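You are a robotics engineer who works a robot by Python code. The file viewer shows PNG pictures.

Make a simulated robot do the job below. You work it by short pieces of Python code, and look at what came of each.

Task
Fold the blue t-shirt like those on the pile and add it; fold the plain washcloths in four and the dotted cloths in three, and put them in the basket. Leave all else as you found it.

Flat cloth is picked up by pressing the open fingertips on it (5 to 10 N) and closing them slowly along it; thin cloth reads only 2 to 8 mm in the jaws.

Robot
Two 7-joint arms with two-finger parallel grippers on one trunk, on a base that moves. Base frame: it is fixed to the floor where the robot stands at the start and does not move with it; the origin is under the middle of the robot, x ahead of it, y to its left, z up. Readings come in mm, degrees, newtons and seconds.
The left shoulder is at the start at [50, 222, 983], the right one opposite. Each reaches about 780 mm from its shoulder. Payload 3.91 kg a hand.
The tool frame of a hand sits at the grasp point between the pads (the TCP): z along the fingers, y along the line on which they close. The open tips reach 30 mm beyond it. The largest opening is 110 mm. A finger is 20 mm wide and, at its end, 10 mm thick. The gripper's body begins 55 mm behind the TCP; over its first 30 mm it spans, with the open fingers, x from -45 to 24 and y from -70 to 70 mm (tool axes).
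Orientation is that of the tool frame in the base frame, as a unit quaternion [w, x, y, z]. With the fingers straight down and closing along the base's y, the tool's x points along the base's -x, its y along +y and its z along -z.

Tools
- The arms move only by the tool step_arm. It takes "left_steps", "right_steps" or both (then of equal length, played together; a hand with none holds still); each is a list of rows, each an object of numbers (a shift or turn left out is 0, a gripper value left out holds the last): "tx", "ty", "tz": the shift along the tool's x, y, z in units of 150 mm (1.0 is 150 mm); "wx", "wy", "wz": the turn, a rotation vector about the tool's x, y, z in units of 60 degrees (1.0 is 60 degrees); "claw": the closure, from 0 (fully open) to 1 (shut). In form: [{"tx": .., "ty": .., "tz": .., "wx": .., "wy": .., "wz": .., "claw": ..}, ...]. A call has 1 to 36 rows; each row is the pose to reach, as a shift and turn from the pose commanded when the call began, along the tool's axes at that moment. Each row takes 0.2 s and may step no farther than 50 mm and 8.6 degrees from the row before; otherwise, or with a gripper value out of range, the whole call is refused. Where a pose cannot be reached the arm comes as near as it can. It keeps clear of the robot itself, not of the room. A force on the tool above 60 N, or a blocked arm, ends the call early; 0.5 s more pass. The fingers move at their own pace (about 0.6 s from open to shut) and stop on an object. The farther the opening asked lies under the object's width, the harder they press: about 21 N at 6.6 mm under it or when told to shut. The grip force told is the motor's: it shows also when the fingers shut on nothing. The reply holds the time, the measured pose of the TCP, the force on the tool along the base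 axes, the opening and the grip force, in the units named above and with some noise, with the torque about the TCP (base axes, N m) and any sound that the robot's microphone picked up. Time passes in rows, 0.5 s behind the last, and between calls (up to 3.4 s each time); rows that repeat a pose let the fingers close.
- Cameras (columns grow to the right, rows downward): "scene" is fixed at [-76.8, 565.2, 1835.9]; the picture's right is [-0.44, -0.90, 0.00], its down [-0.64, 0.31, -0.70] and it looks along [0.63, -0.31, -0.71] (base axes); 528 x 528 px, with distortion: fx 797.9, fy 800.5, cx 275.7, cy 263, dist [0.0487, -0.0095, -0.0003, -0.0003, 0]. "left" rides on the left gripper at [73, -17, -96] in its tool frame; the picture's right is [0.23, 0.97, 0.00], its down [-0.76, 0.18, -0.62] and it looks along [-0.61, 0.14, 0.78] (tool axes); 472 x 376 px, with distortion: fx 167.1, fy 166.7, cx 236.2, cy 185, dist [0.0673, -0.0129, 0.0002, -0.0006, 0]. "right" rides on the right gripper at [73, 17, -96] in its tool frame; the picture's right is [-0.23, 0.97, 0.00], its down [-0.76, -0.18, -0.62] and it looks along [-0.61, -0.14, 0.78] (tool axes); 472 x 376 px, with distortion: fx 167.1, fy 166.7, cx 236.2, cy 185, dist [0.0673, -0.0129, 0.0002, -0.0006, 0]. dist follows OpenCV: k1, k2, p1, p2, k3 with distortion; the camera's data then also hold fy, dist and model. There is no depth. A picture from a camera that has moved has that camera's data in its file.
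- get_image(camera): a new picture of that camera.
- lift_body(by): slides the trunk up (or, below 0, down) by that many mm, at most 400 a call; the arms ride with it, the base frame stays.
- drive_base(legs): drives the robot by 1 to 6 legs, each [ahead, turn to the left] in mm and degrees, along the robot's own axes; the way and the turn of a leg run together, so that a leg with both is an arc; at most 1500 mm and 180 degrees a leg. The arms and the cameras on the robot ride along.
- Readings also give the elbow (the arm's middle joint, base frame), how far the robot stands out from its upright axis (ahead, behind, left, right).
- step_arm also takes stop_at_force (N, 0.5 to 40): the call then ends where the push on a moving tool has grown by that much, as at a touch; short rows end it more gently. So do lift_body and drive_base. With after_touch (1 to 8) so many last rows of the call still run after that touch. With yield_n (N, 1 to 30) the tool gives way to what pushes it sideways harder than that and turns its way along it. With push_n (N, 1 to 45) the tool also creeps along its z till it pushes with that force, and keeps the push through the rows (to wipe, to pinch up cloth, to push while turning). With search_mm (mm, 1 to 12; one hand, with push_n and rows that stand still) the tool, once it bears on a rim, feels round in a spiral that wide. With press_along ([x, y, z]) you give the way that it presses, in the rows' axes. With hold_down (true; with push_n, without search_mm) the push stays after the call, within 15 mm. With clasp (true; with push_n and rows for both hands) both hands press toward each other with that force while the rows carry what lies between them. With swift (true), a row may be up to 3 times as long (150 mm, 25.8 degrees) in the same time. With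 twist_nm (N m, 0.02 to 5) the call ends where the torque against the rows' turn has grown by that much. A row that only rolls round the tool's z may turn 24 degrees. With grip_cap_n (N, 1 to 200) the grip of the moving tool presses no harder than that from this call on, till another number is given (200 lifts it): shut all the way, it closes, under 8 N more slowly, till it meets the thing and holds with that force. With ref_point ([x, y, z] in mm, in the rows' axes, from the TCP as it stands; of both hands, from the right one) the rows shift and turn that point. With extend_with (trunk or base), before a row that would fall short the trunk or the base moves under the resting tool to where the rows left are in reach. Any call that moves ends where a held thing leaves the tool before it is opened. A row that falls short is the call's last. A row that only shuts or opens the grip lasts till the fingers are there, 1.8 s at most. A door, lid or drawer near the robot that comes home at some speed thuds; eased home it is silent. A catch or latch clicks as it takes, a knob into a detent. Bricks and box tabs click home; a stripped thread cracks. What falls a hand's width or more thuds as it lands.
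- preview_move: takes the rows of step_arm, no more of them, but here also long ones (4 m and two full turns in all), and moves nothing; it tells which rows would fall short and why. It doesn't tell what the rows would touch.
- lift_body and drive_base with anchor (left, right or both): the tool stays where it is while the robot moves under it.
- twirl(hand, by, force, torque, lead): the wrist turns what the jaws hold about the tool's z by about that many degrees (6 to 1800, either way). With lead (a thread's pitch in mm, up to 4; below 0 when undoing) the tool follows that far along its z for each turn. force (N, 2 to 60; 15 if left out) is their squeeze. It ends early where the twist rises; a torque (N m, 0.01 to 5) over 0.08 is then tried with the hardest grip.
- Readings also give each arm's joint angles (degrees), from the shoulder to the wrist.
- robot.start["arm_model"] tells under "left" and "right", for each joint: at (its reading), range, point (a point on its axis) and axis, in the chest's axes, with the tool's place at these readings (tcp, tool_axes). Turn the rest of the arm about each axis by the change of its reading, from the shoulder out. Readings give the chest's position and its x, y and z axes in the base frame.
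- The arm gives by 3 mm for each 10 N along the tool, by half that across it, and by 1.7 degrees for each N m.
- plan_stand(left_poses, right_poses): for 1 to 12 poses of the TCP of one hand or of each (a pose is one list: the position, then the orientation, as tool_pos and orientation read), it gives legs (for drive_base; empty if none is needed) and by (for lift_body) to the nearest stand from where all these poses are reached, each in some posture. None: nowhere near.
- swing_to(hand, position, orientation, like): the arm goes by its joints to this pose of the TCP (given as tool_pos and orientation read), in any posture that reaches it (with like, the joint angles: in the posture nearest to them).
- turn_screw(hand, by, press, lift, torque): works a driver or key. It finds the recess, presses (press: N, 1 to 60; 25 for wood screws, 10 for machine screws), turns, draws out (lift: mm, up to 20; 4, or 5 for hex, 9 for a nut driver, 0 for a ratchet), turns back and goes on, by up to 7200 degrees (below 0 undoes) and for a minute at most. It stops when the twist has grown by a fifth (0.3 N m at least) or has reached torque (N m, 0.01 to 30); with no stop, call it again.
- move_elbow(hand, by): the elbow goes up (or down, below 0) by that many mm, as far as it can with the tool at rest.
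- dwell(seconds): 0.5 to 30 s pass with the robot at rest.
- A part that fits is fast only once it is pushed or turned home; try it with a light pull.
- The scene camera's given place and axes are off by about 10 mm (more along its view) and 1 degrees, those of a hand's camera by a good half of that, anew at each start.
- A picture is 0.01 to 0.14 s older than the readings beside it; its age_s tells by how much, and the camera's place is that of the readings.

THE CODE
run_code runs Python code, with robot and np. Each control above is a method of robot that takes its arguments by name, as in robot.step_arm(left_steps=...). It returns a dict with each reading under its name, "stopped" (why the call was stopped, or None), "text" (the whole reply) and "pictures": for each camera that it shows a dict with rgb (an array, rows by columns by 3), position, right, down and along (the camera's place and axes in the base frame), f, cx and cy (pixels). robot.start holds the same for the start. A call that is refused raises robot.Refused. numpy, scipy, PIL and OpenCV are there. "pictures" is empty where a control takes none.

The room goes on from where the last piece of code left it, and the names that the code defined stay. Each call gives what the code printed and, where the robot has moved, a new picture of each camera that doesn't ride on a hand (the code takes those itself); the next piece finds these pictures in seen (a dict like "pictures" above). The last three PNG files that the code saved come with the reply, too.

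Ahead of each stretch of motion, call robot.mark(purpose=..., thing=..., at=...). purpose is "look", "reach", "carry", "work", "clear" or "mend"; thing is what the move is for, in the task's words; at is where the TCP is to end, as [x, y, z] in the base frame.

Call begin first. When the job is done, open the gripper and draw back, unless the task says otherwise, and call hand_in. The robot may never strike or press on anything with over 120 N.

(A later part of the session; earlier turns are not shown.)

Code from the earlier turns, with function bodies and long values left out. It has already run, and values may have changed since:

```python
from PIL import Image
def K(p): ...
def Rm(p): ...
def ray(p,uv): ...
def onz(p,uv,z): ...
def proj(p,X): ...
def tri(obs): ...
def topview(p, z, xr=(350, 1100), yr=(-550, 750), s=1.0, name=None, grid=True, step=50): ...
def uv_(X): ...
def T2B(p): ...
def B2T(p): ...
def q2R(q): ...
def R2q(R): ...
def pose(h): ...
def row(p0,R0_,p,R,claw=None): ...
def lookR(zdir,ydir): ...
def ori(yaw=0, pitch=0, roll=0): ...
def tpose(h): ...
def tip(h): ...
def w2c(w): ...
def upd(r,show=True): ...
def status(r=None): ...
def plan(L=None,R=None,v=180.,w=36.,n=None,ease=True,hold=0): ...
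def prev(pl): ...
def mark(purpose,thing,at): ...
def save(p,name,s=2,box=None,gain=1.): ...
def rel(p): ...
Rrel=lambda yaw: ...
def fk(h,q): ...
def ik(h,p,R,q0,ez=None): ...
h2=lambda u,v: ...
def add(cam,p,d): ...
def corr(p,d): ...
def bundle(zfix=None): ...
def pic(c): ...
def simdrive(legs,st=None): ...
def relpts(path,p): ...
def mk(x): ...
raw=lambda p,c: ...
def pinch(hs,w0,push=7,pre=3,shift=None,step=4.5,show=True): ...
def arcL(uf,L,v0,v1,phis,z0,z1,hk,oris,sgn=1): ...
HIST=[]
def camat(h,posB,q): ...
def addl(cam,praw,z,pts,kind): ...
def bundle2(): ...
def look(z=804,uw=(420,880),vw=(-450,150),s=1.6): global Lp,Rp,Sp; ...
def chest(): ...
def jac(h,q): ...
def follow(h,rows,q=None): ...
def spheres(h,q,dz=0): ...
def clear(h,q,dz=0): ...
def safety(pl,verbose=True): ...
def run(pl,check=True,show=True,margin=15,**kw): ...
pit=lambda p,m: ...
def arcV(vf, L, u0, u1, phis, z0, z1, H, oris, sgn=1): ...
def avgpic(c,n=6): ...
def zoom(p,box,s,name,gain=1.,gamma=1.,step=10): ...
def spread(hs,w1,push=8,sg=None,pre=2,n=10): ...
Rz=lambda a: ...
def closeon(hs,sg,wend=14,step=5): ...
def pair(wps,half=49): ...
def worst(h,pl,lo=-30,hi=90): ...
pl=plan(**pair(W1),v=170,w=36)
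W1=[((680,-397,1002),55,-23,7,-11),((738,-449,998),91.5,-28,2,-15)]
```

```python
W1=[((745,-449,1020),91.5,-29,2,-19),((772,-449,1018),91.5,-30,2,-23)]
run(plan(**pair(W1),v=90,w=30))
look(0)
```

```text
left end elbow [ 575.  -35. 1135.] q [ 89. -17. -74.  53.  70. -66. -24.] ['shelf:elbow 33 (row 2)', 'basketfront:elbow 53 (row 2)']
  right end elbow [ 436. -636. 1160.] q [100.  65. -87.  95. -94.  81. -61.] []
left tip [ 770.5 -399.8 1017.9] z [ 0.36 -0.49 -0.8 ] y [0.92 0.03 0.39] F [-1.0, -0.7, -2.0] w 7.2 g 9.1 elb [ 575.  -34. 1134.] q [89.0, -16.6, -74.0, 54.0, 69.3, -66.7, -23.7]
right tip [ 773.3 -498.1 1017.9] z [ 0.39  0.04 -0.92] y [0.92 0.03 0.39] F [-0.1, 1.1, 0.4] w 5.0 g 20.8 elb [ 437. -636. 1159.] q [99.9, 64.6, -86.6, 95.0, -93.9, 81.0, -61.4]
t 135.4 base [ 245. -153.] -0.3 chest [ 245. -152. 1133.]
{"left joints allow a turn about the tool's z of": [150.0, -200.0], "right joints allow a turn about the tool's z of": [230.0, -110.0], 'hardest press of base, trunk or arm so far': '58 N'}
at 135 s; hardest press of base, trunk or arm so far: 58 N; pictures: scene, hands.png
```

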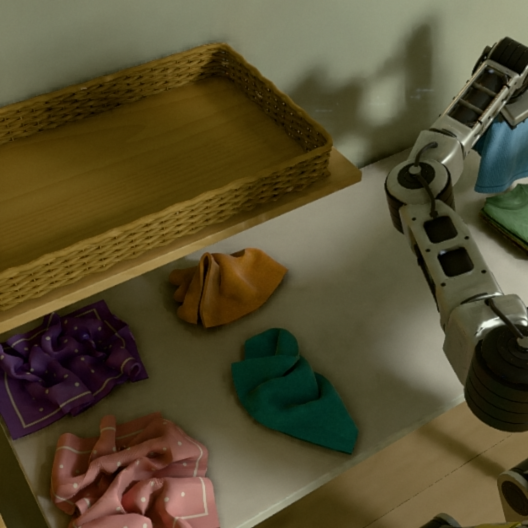

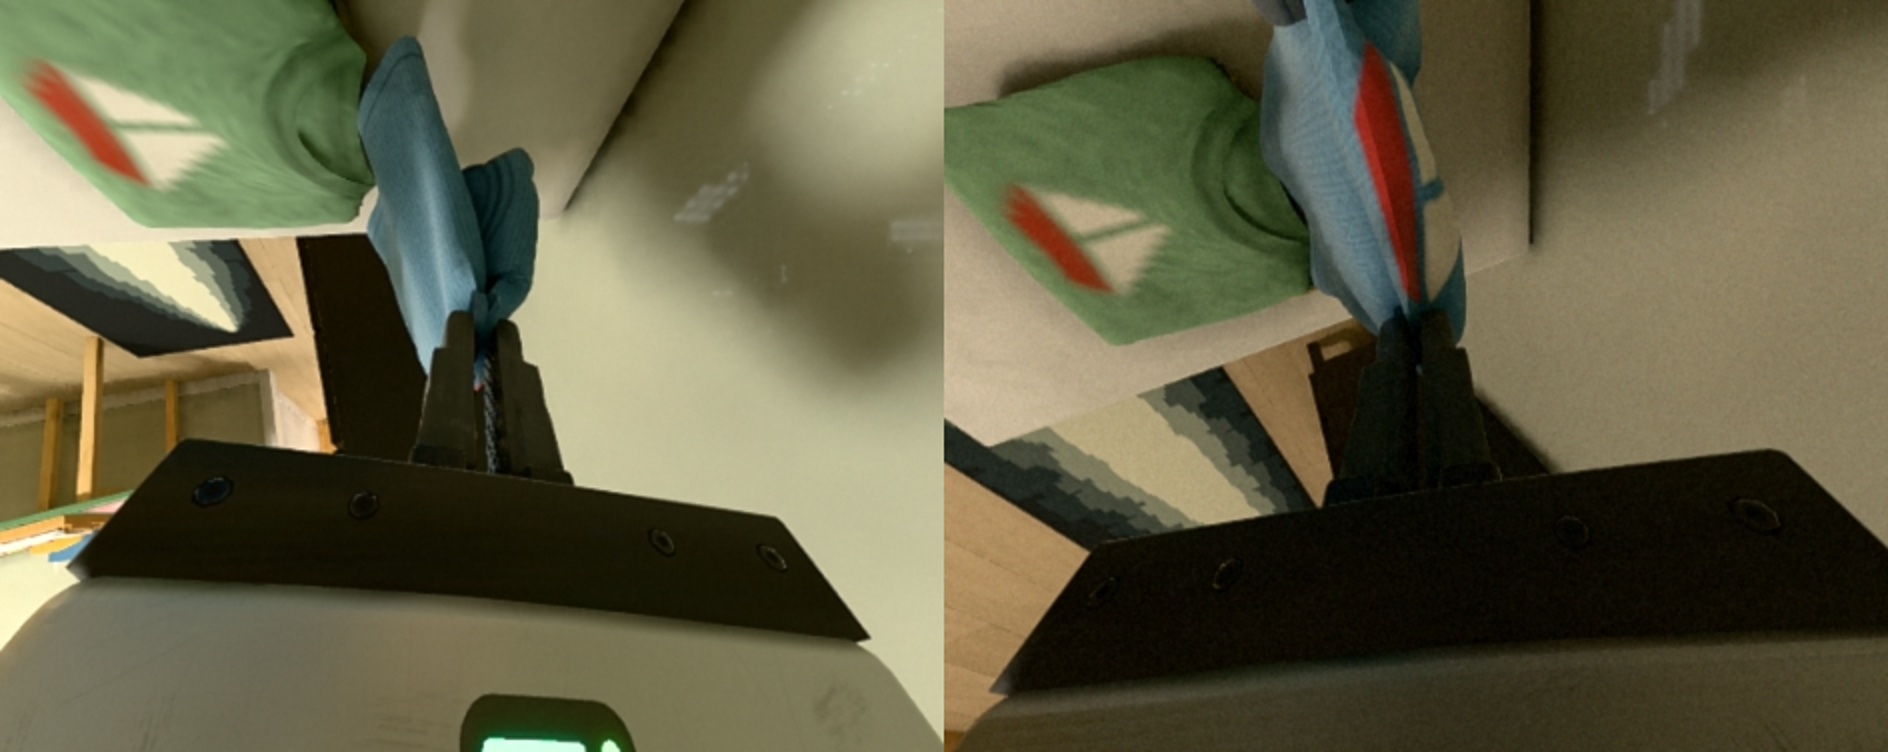

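```python
W2=[((748,-449,1001),91.5,-30,2,-22),((702,-449,964),91.5,-29,2,-22),((661,-449,924),91.5,-28,2,-23),((624,-449,884),91.5,-28,2,-24),((606,-450,856),91.5,-28,2,-25)]
mark('carry','blue t-shirt',[594,-450,882])
run(plan(**pair(W2),v=120,w=30))
look(850,(540,830),(-580,-320),3)
```

```text
left end elbow [ 568.  -16. 1046.] q [ 73. -13. -95.  90.  42. -68.  15.] ['shelf:elbow 25 (row 4)', 'basketfront:elbow 42 (row 4)']
  right end elbow [ 289. -673. 1130.] q [  82.   95. -101.  133. -119.   56.  -45.] []
left tip [ 604.2 -400.9  856.6] z [ 0.38 -0.46 -0.8 ] y [0.91 0.02 0.42] F [-2.3, -0.6, 1.0] w 7.2 g 10.1 elb [ 569.  -15. 1046.] q [72.9, -12.6, -95.4, 89.7, 42.0, -67.8, 15.3]
right tip [ 607.  -499.   856.1] z [ 0.42  0.04 -0.91] y [0.91 0.02 0.42] F [-0.2, 1.9, 0.5] w 5.0 g 20.9 elb [ 289. -673. 1130.] q [79.5, 94.6, -98.4, 133.4, -119.3, 55.9, -44.8]
t 138.2 base [ 245. -153.] -0.3 chest [ 245. -152. 1132.]
{"left joints allow a turn about the tool's z of": [210.0, -160.0], "right joints allow a turn about the tool's z of": [210.0, -120.0], 'hardest press of base, trunk or arm so far': '58 N'}
at 138 s; hardest press of base, trunk or arm so far: 58 N; pictures: scene, hands.png, tops.png
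```

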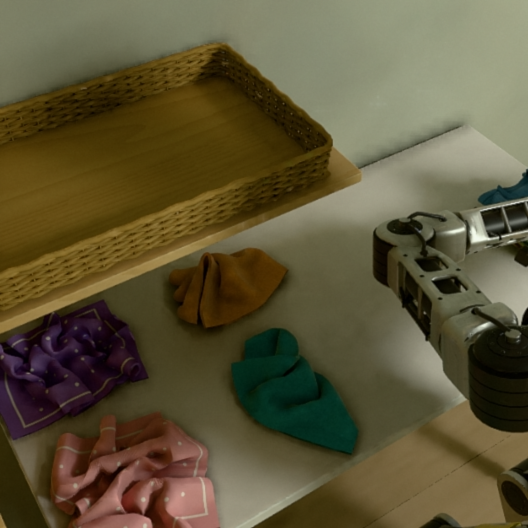

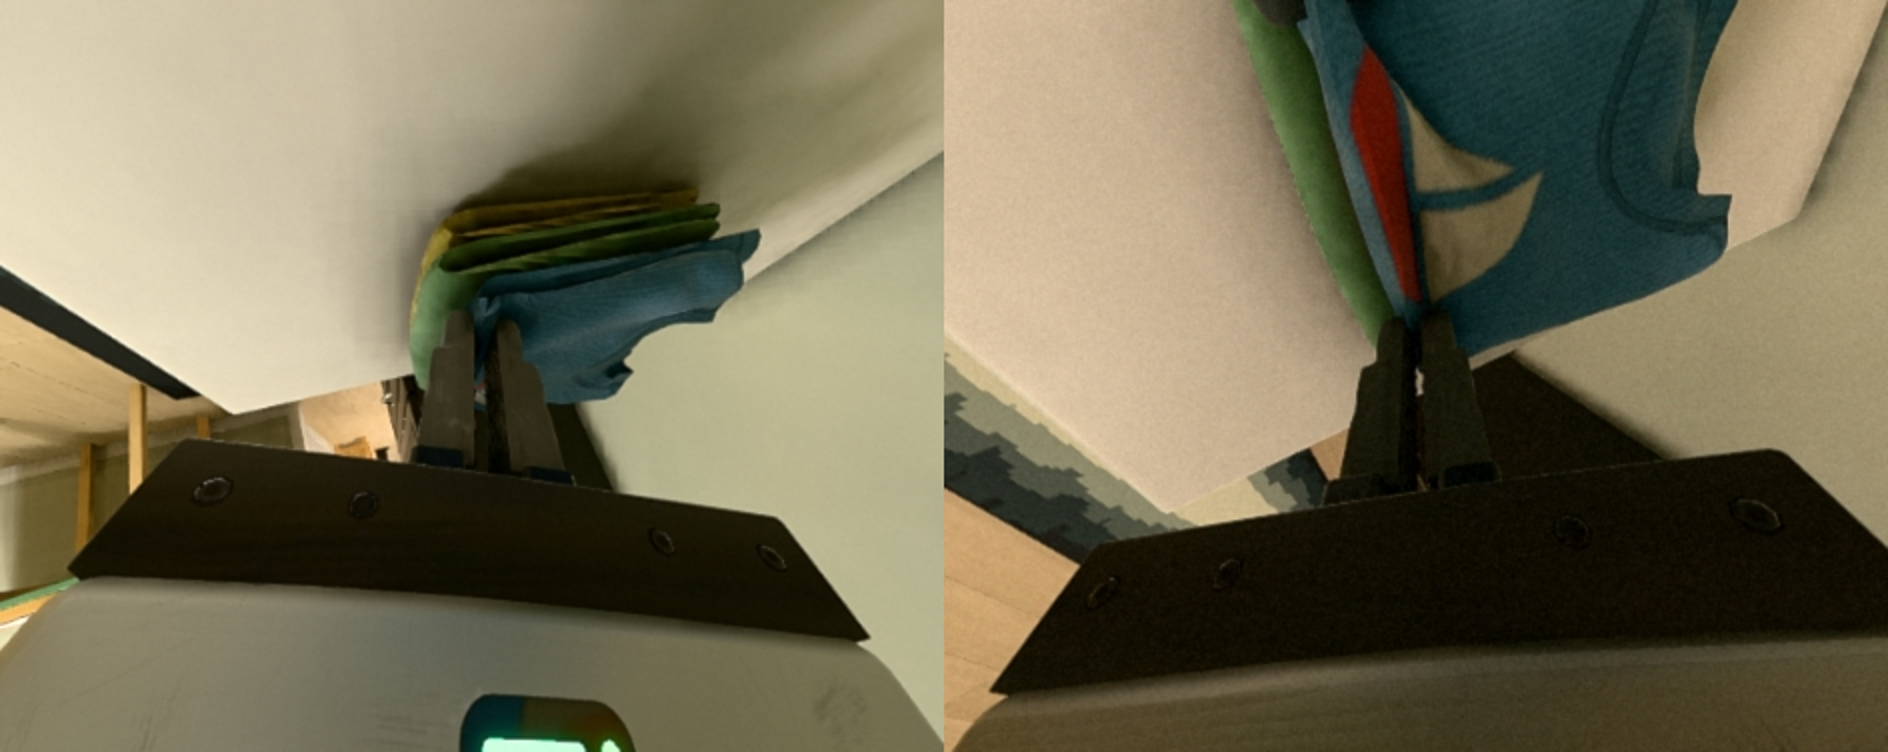

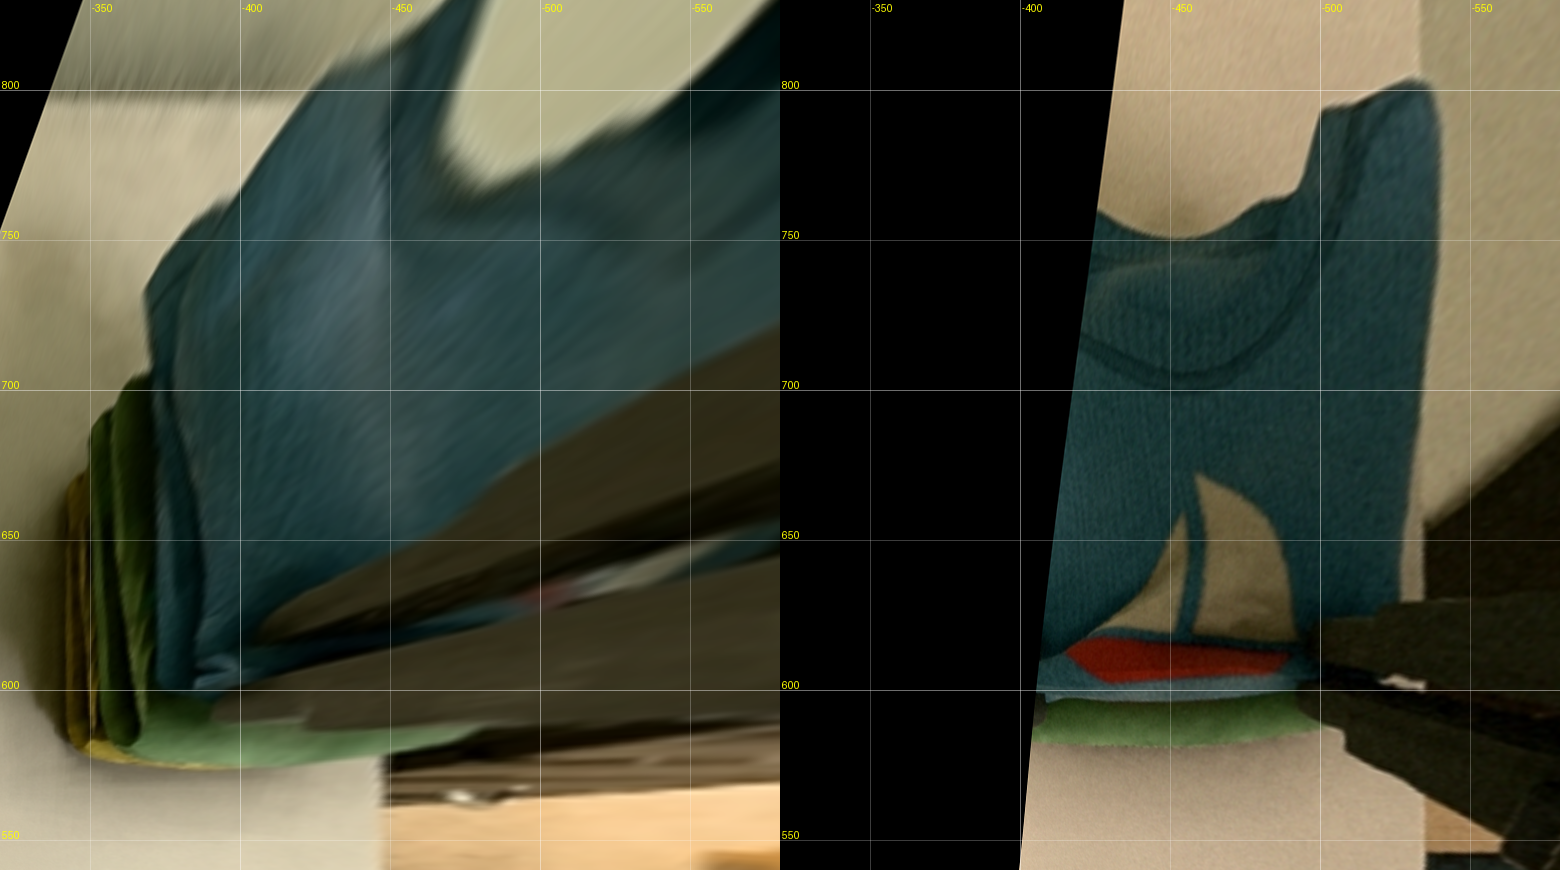

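```python
mark('clear','blue t-shirt',[600,-450,950])
def withw(d,ws):
    return {k:[(p,o,w) for (p,o),w in zip(v,ws)] for k,v in d.items()}
W3=[((600,-450,853),91.5,-28,2,-25),((591,-450,852),91.5,-28,2,-25),((572,-450,852),91.5,-28,2,-22),((566,-450,875),91.5,-27,2,-18)]
run(plan(**withw(pair(W3),[0,28,30,30]),v=70),show=False)
run(plan(L=[([580,-330,915],ori(-90,10,-15),30),([600,-200,925],ori(-90,0,0),30)],R=[([590,-490,910],ori(-89,10),40),([640,-440,930],ori(-90,0),60)],v=180))
look(855,(540,830),(-580,-320),3);save(Sp,'a.png',8,(448,150,528,270),1.4)
```

```text
left end elbow [ 567.  -22. 1049.] q [ 73. -14. -91.  93.  49. -73.  17.] ['shelf:elbow 51 (row 6)']
  right end elbow [ 267. -672. 1135.] q [  81.   99.  -94.  138. -109.   65.  -50.] []
  left end elbow [ 591.   84. 1097.] q [  82.    7.  -80.  100.   84. -100.    2.] ['shelf:elbow 15 (row 6)', 'basketfront:elbow 30 (row 7)']
  right end elbow [ 432. -639. 1137.] q [ 92.  66. -89. 114. -88.  92. -42.] []
Traceback (most recent call last):
  File "code70", line 7, in <module>
    run(plan(L=[([580,-330,915],ori(-90,10,-15),30),([600,-200,925],ori(-90,0,0),30)],R=[([590,-490,910],ori(-89,10),40),([640,-440,930],ori(-90,0),60)],v=180))
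    ~~~^^^^^^^^^^^^^^^^^^^^^^^^^^^^^^^^^^^^^^^^^^^^^^^^^^^^^^^^^^^^^^^^^^^^^^^^^^^^^^^^^^^^^^^^^^^^^^^^^^^^^^^^^^^^^^^^^^^^^^^^^^^^^^^^^^^^^^^^^^^^^^^^^^^^^^^^^
  File "code29", line 48, in run
    if w<margin: raise Exception('too near %.0f'%w)
                 ^^^^^^^^^^^^^^^^^^^^^^^^^^^^^^^^^^
Exception: too near 15
at 140 s; hardest press of base, trunk or arm so far: 58 N; pictures: scene
```

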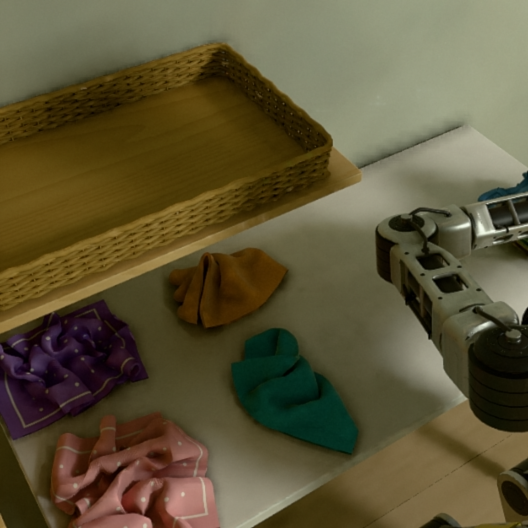

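```python
mark('reach','plain washcloth',[520,60,960])
run(plan(L=[([560,-320,910],ori(-90,10,-15),30),([540,-100,925],ori(-80,0,0),30)],R=[([585,-480,915],ori(-89,10),50),([660,-420,935],ori(-90,0),90)],v=180),margin=10)
look(0);Ra=avgpic('right');topview(Ra,852,(540,830),(-580,-320),3,'t1.png');save(Sp,'a.png',8,(448,150,528,270),1.4)
```

```text
left end elbow [ 568.  180. 1084.] q [  79.   26.  -77.  127.   87. -102.   20.] ['shelf:elbow 19 (row 6)', 'basketfront:elbow 37 (row 6)']
  right end elbow [ 457. -625. 1140.] q [ 92.  61. -89. 110. -88.  93. -41.] []
left tip [ 538.7 -100.   926.5] z [-0.  0. -1.] y [ 0.98  0.17 -0.  ] F [0.3, 0.7, -0.2] w 29.3 g 0.0 elb [ 570.  183. 1101.] q [82.7, 26.3, -80.2, 126.9, 88.9, -99.2, 20.2]
right tip [ 660.3 -420.1  934.8] z [-0. -0. -1.] y [ 1.  0. -0.] F [0.5, 0.5, 1.1] w 90.9 g 0.1 elb [ 457. -624. 1143.] q [93.7, 60.4, -90.3, 109.7, -87.3, 92.4, -40.9]
t 142.5 base [ 245. -153.] -0.3 chest [ 245. -152. 1133.]
{"left joints allow a turn about the tool's z of": [190.0, -150.0], "right joints allow a turn about the tool's z of": [210.0, -130.0], 'hardest press of base, trunk or arm so far': '58 N'}
at 143 s; hardest press of base, trunk or arm so far: 58 N; pictures: scene, hands.png, t1.png, a.png
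```

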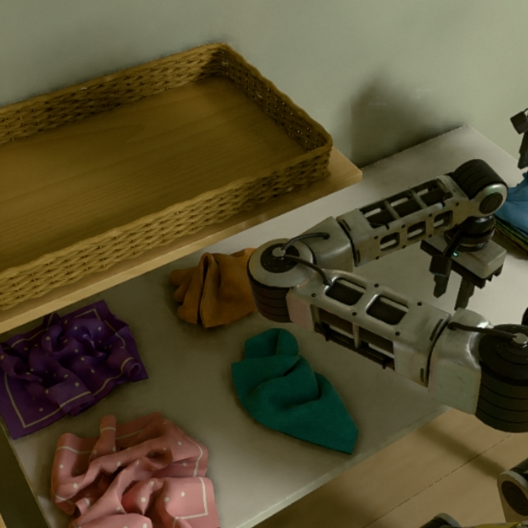

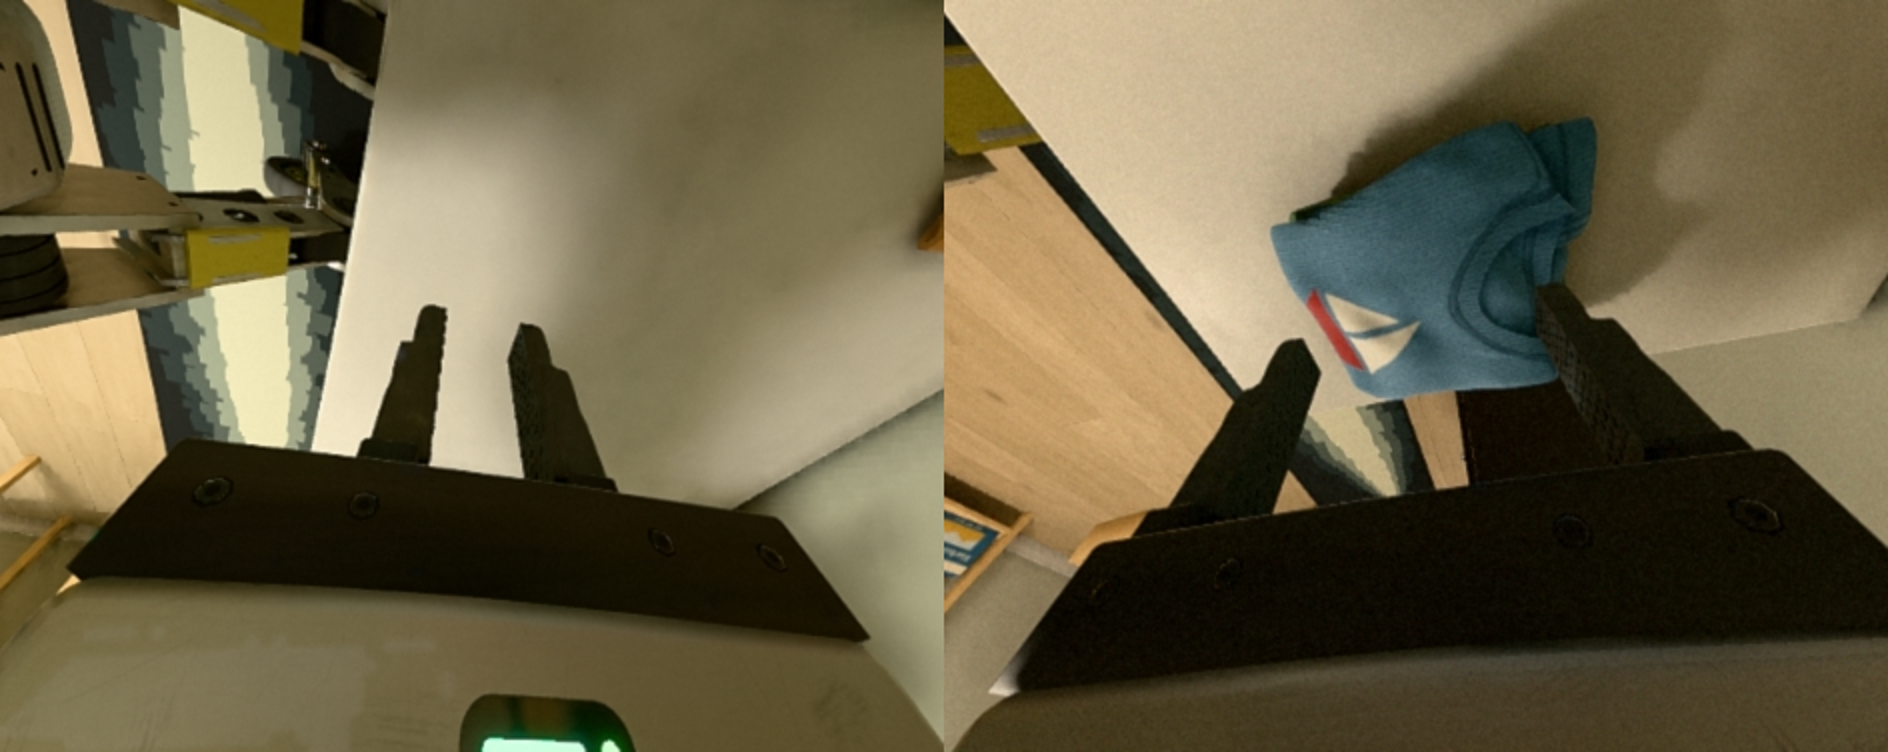

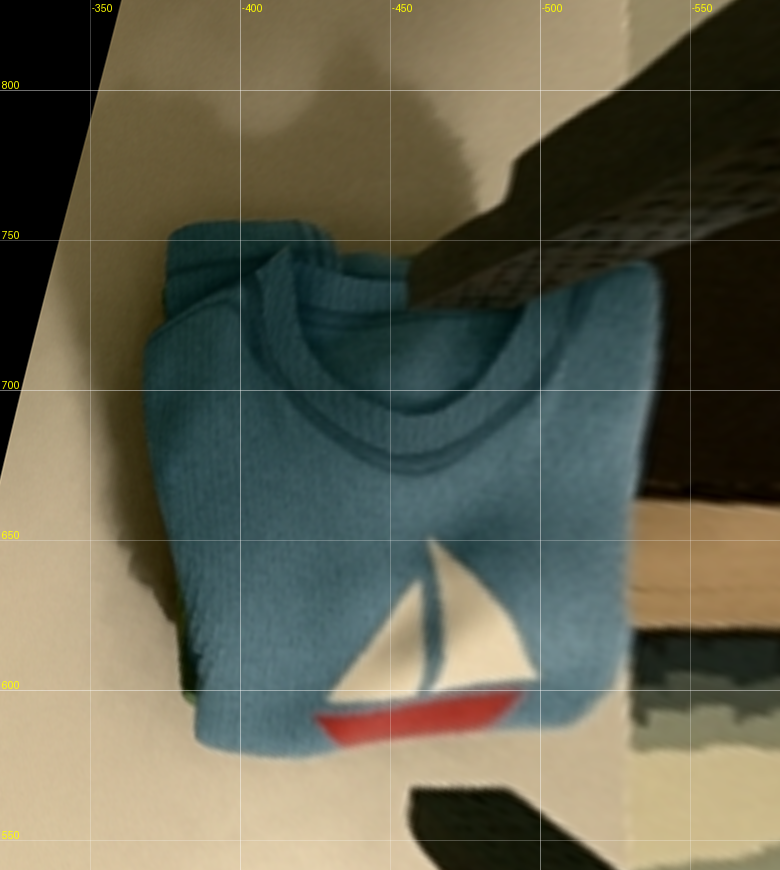

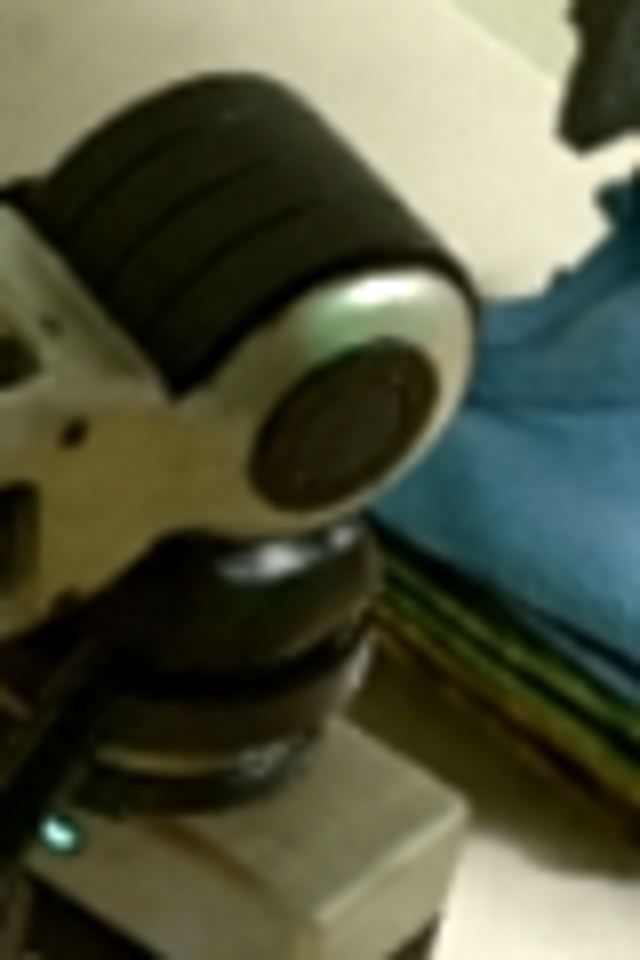

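```python
Hs=[H for H in HIST if 138<=H['t']<139 or 128<H['t']<136]
Sa=dict(Hs[0]['scene']);Sa['rgb']=np.mean([H['scene']['rgb'] for H in Hs],0).astype(np.uint8)
zoom(Sa,(160,235,370,465),5.5,'a.png',2.0,0.8)
Hl=[H for H in HIST if 64<H['t']<96];La=dict(Hl[0]['left']);La['rgb']=np.mean([H['left']['rgb'] for H in Hl],0).astype(np.uint8)
zoom(La,(125,80,375,260),5,'b.png',2.2,0.8)
Hr=[H for H in HIST if 64<H['t']<65][0]['right'];Hr2=[H for H in HIST if 82<H['t']<83][0]['right'];Hr3=[H for H in HIST if 84<H['t']<85][0]['right']
zoom(Hr,(0,30,190,270),3.5,'c1.png',2.5,.8);zoom(Hr2,(20,50,170,200),5.6,'c2.png',2.5,.8)
Image.fromarray(np.hstack([np.array(Image.open('c1.png')),np.array(Image.open('c2.png'))])).save('c.png')
Image.open('a.png').save('a.png');Image.open('b.png').save('b.png');Image.open('c.png').save('c.png')
```

```text
at 143 s; hardest press of base, trunk or arm so far: 58 N; pictures: a.png, b.png, c.png
```

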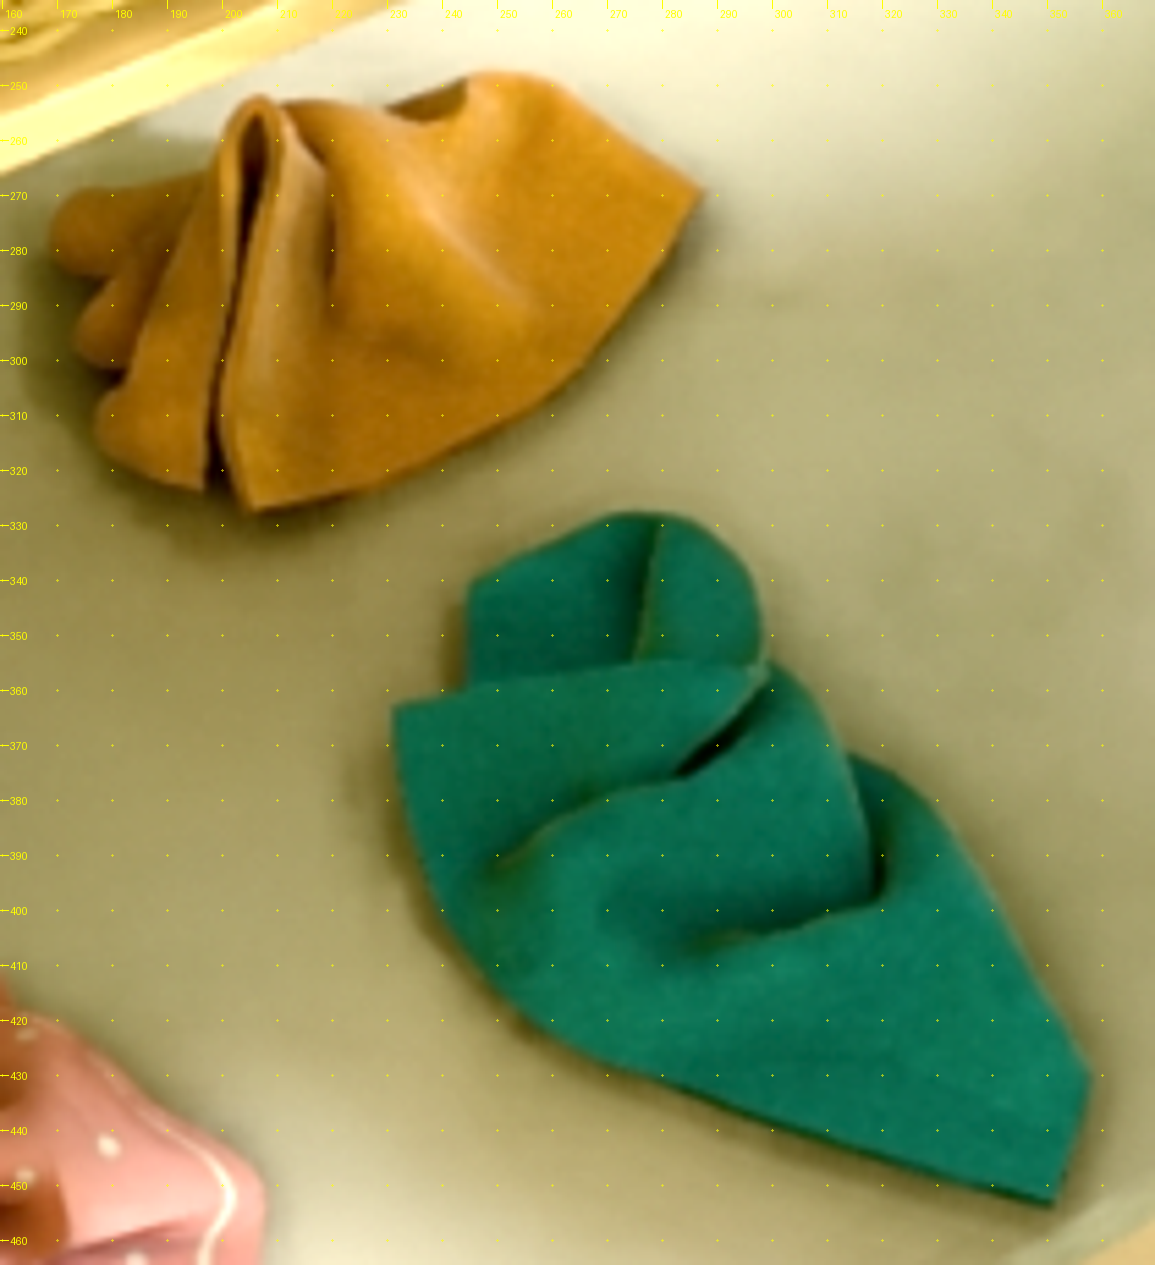

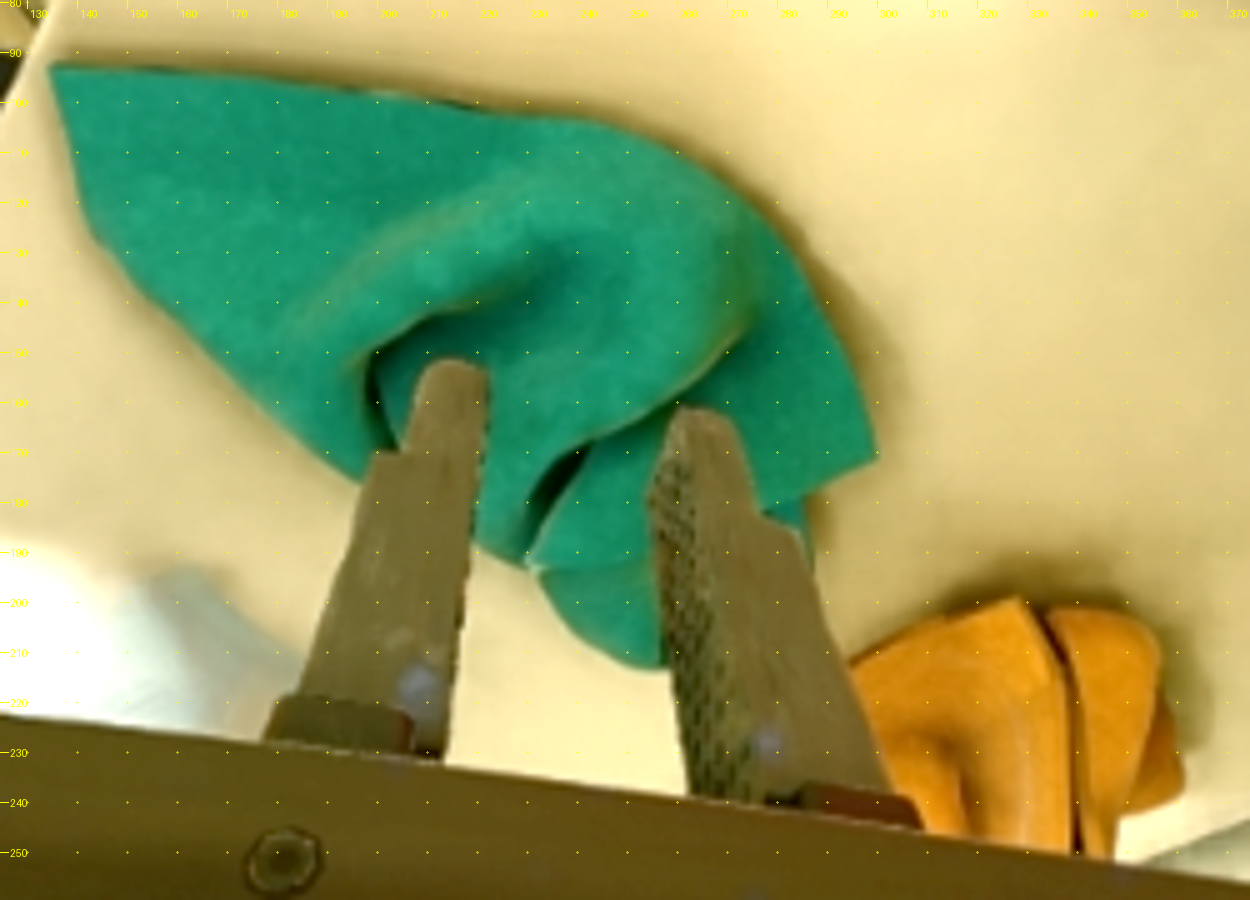

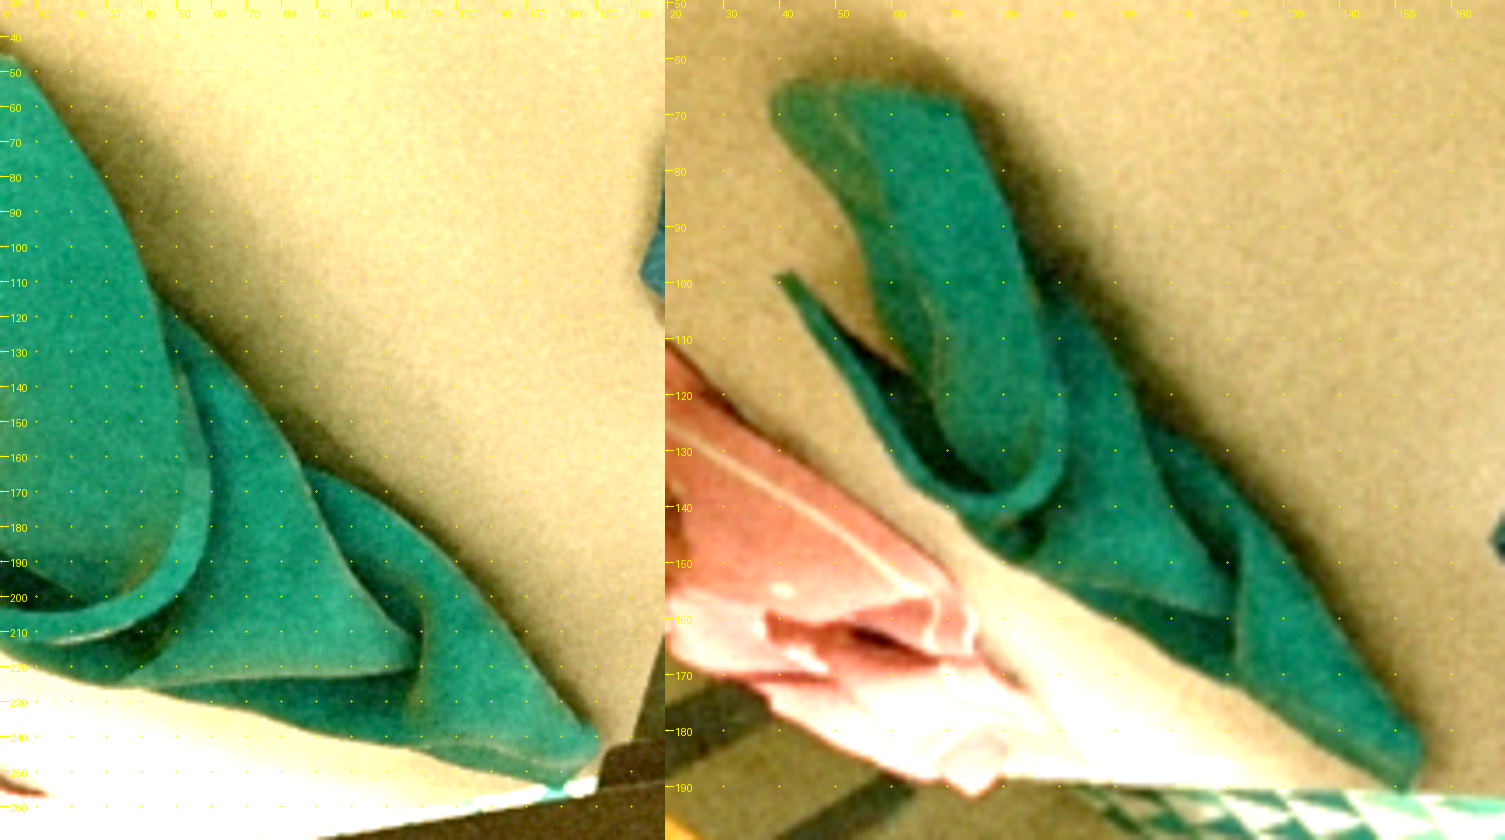

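```python
print('A',tri([(Sa,(351.5,453.3)),(La,(134.5,92.5))]),'kink',tri([(Sa,(358,430)),(La,(142.5,126))]))
print('B',tri([(Sa,(231,363)),(La,(300,171.5))]),'B right',tri([(Sa,(231,363)),(La,(300,171.5)),(Hr2,(40,98.5))]))
print('ridge',tri([(Sa,(298,357)),(La,(231,193))]))
E=np.array([onz(La,p,808) for p in[(134.5,92.5),(180,95),(220,101),(245,104),(262,111),(275,120),(287,137),(296,155),(300,171.5)]]);print(E.round(0),np.linalg.norm(np.diff(E,axis=0),axis=1).sum())
print('D',tri([(Sa,(205.5,327.5)),(La,(328,199))]),'D2',tri([(Sa,(197,323.5)),(La,(334,201.5))]))
H5=[H for H in HIST if 61<H['t']<62][0]['left'];print('C',tri([(Sa,(288,269)),(H5,h2(850,399))]))
topview(Sa,810,(440,960),(-50,560),2.2,'t1.png')
H6=[H for H in HIST if 58<H['t']<59][0]['left']
zoom(H6,(340,0,472,130),6,'c1.png',1.5,.8);zoom(H5,(390,130,472,260),6,'c2.png',2.2,.8)
Image.fromarray(np.hstack([np.array(Image.open('c1.png')),np.array(Image.open('c2.png'))])).save('c.png');Image.open('t1.png').save('t1.png')
```

```text
A (array([462.2, 128.5, 805. ]), [np.float64(0.4), np.float64(0.4)]) kink (array([485.5, 100.2, 811.1]), [np.float64(0.2), np.float64(0.2)])
B (array([690.7, 197.5, 814.8]), [np.float64(0.1), np.float64(0.1)]) B right (array([686.5, 199. , 820.2]), [np.float64(0.8), np.float64(0.5), np.float64(0.5)])
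ridge (array([622.3, 116.6, 849. ]), [np.float64(0.2), np.float64(0.2)])
[[463. 129. 808.]
 [501. 163. 808.]
 [539. 190. 808.]
 [564. 208. 808.]
 [585. 216. 808.]
 [605. 220. 808.]
 [635. 217. 808.]
 [667. 209. 808.]
 [696. 196. 808.]] 265.72711390718877
D (array([778.6, 195.3, 811.2]), [np.float64(0.7), np.float64(0.7)]) D2 (array([801.7, 198.6, 802.1]), [np.float64(0.4), np.float64(0.4)])
C (array([820.4,   3.9, 807.6]), [np.float64(1.0), np.float64(1.0)])
at 143 s; hardest press of base, trunk or arm so far: 58 N; pictures: c2.png, c.png, t1.png
```

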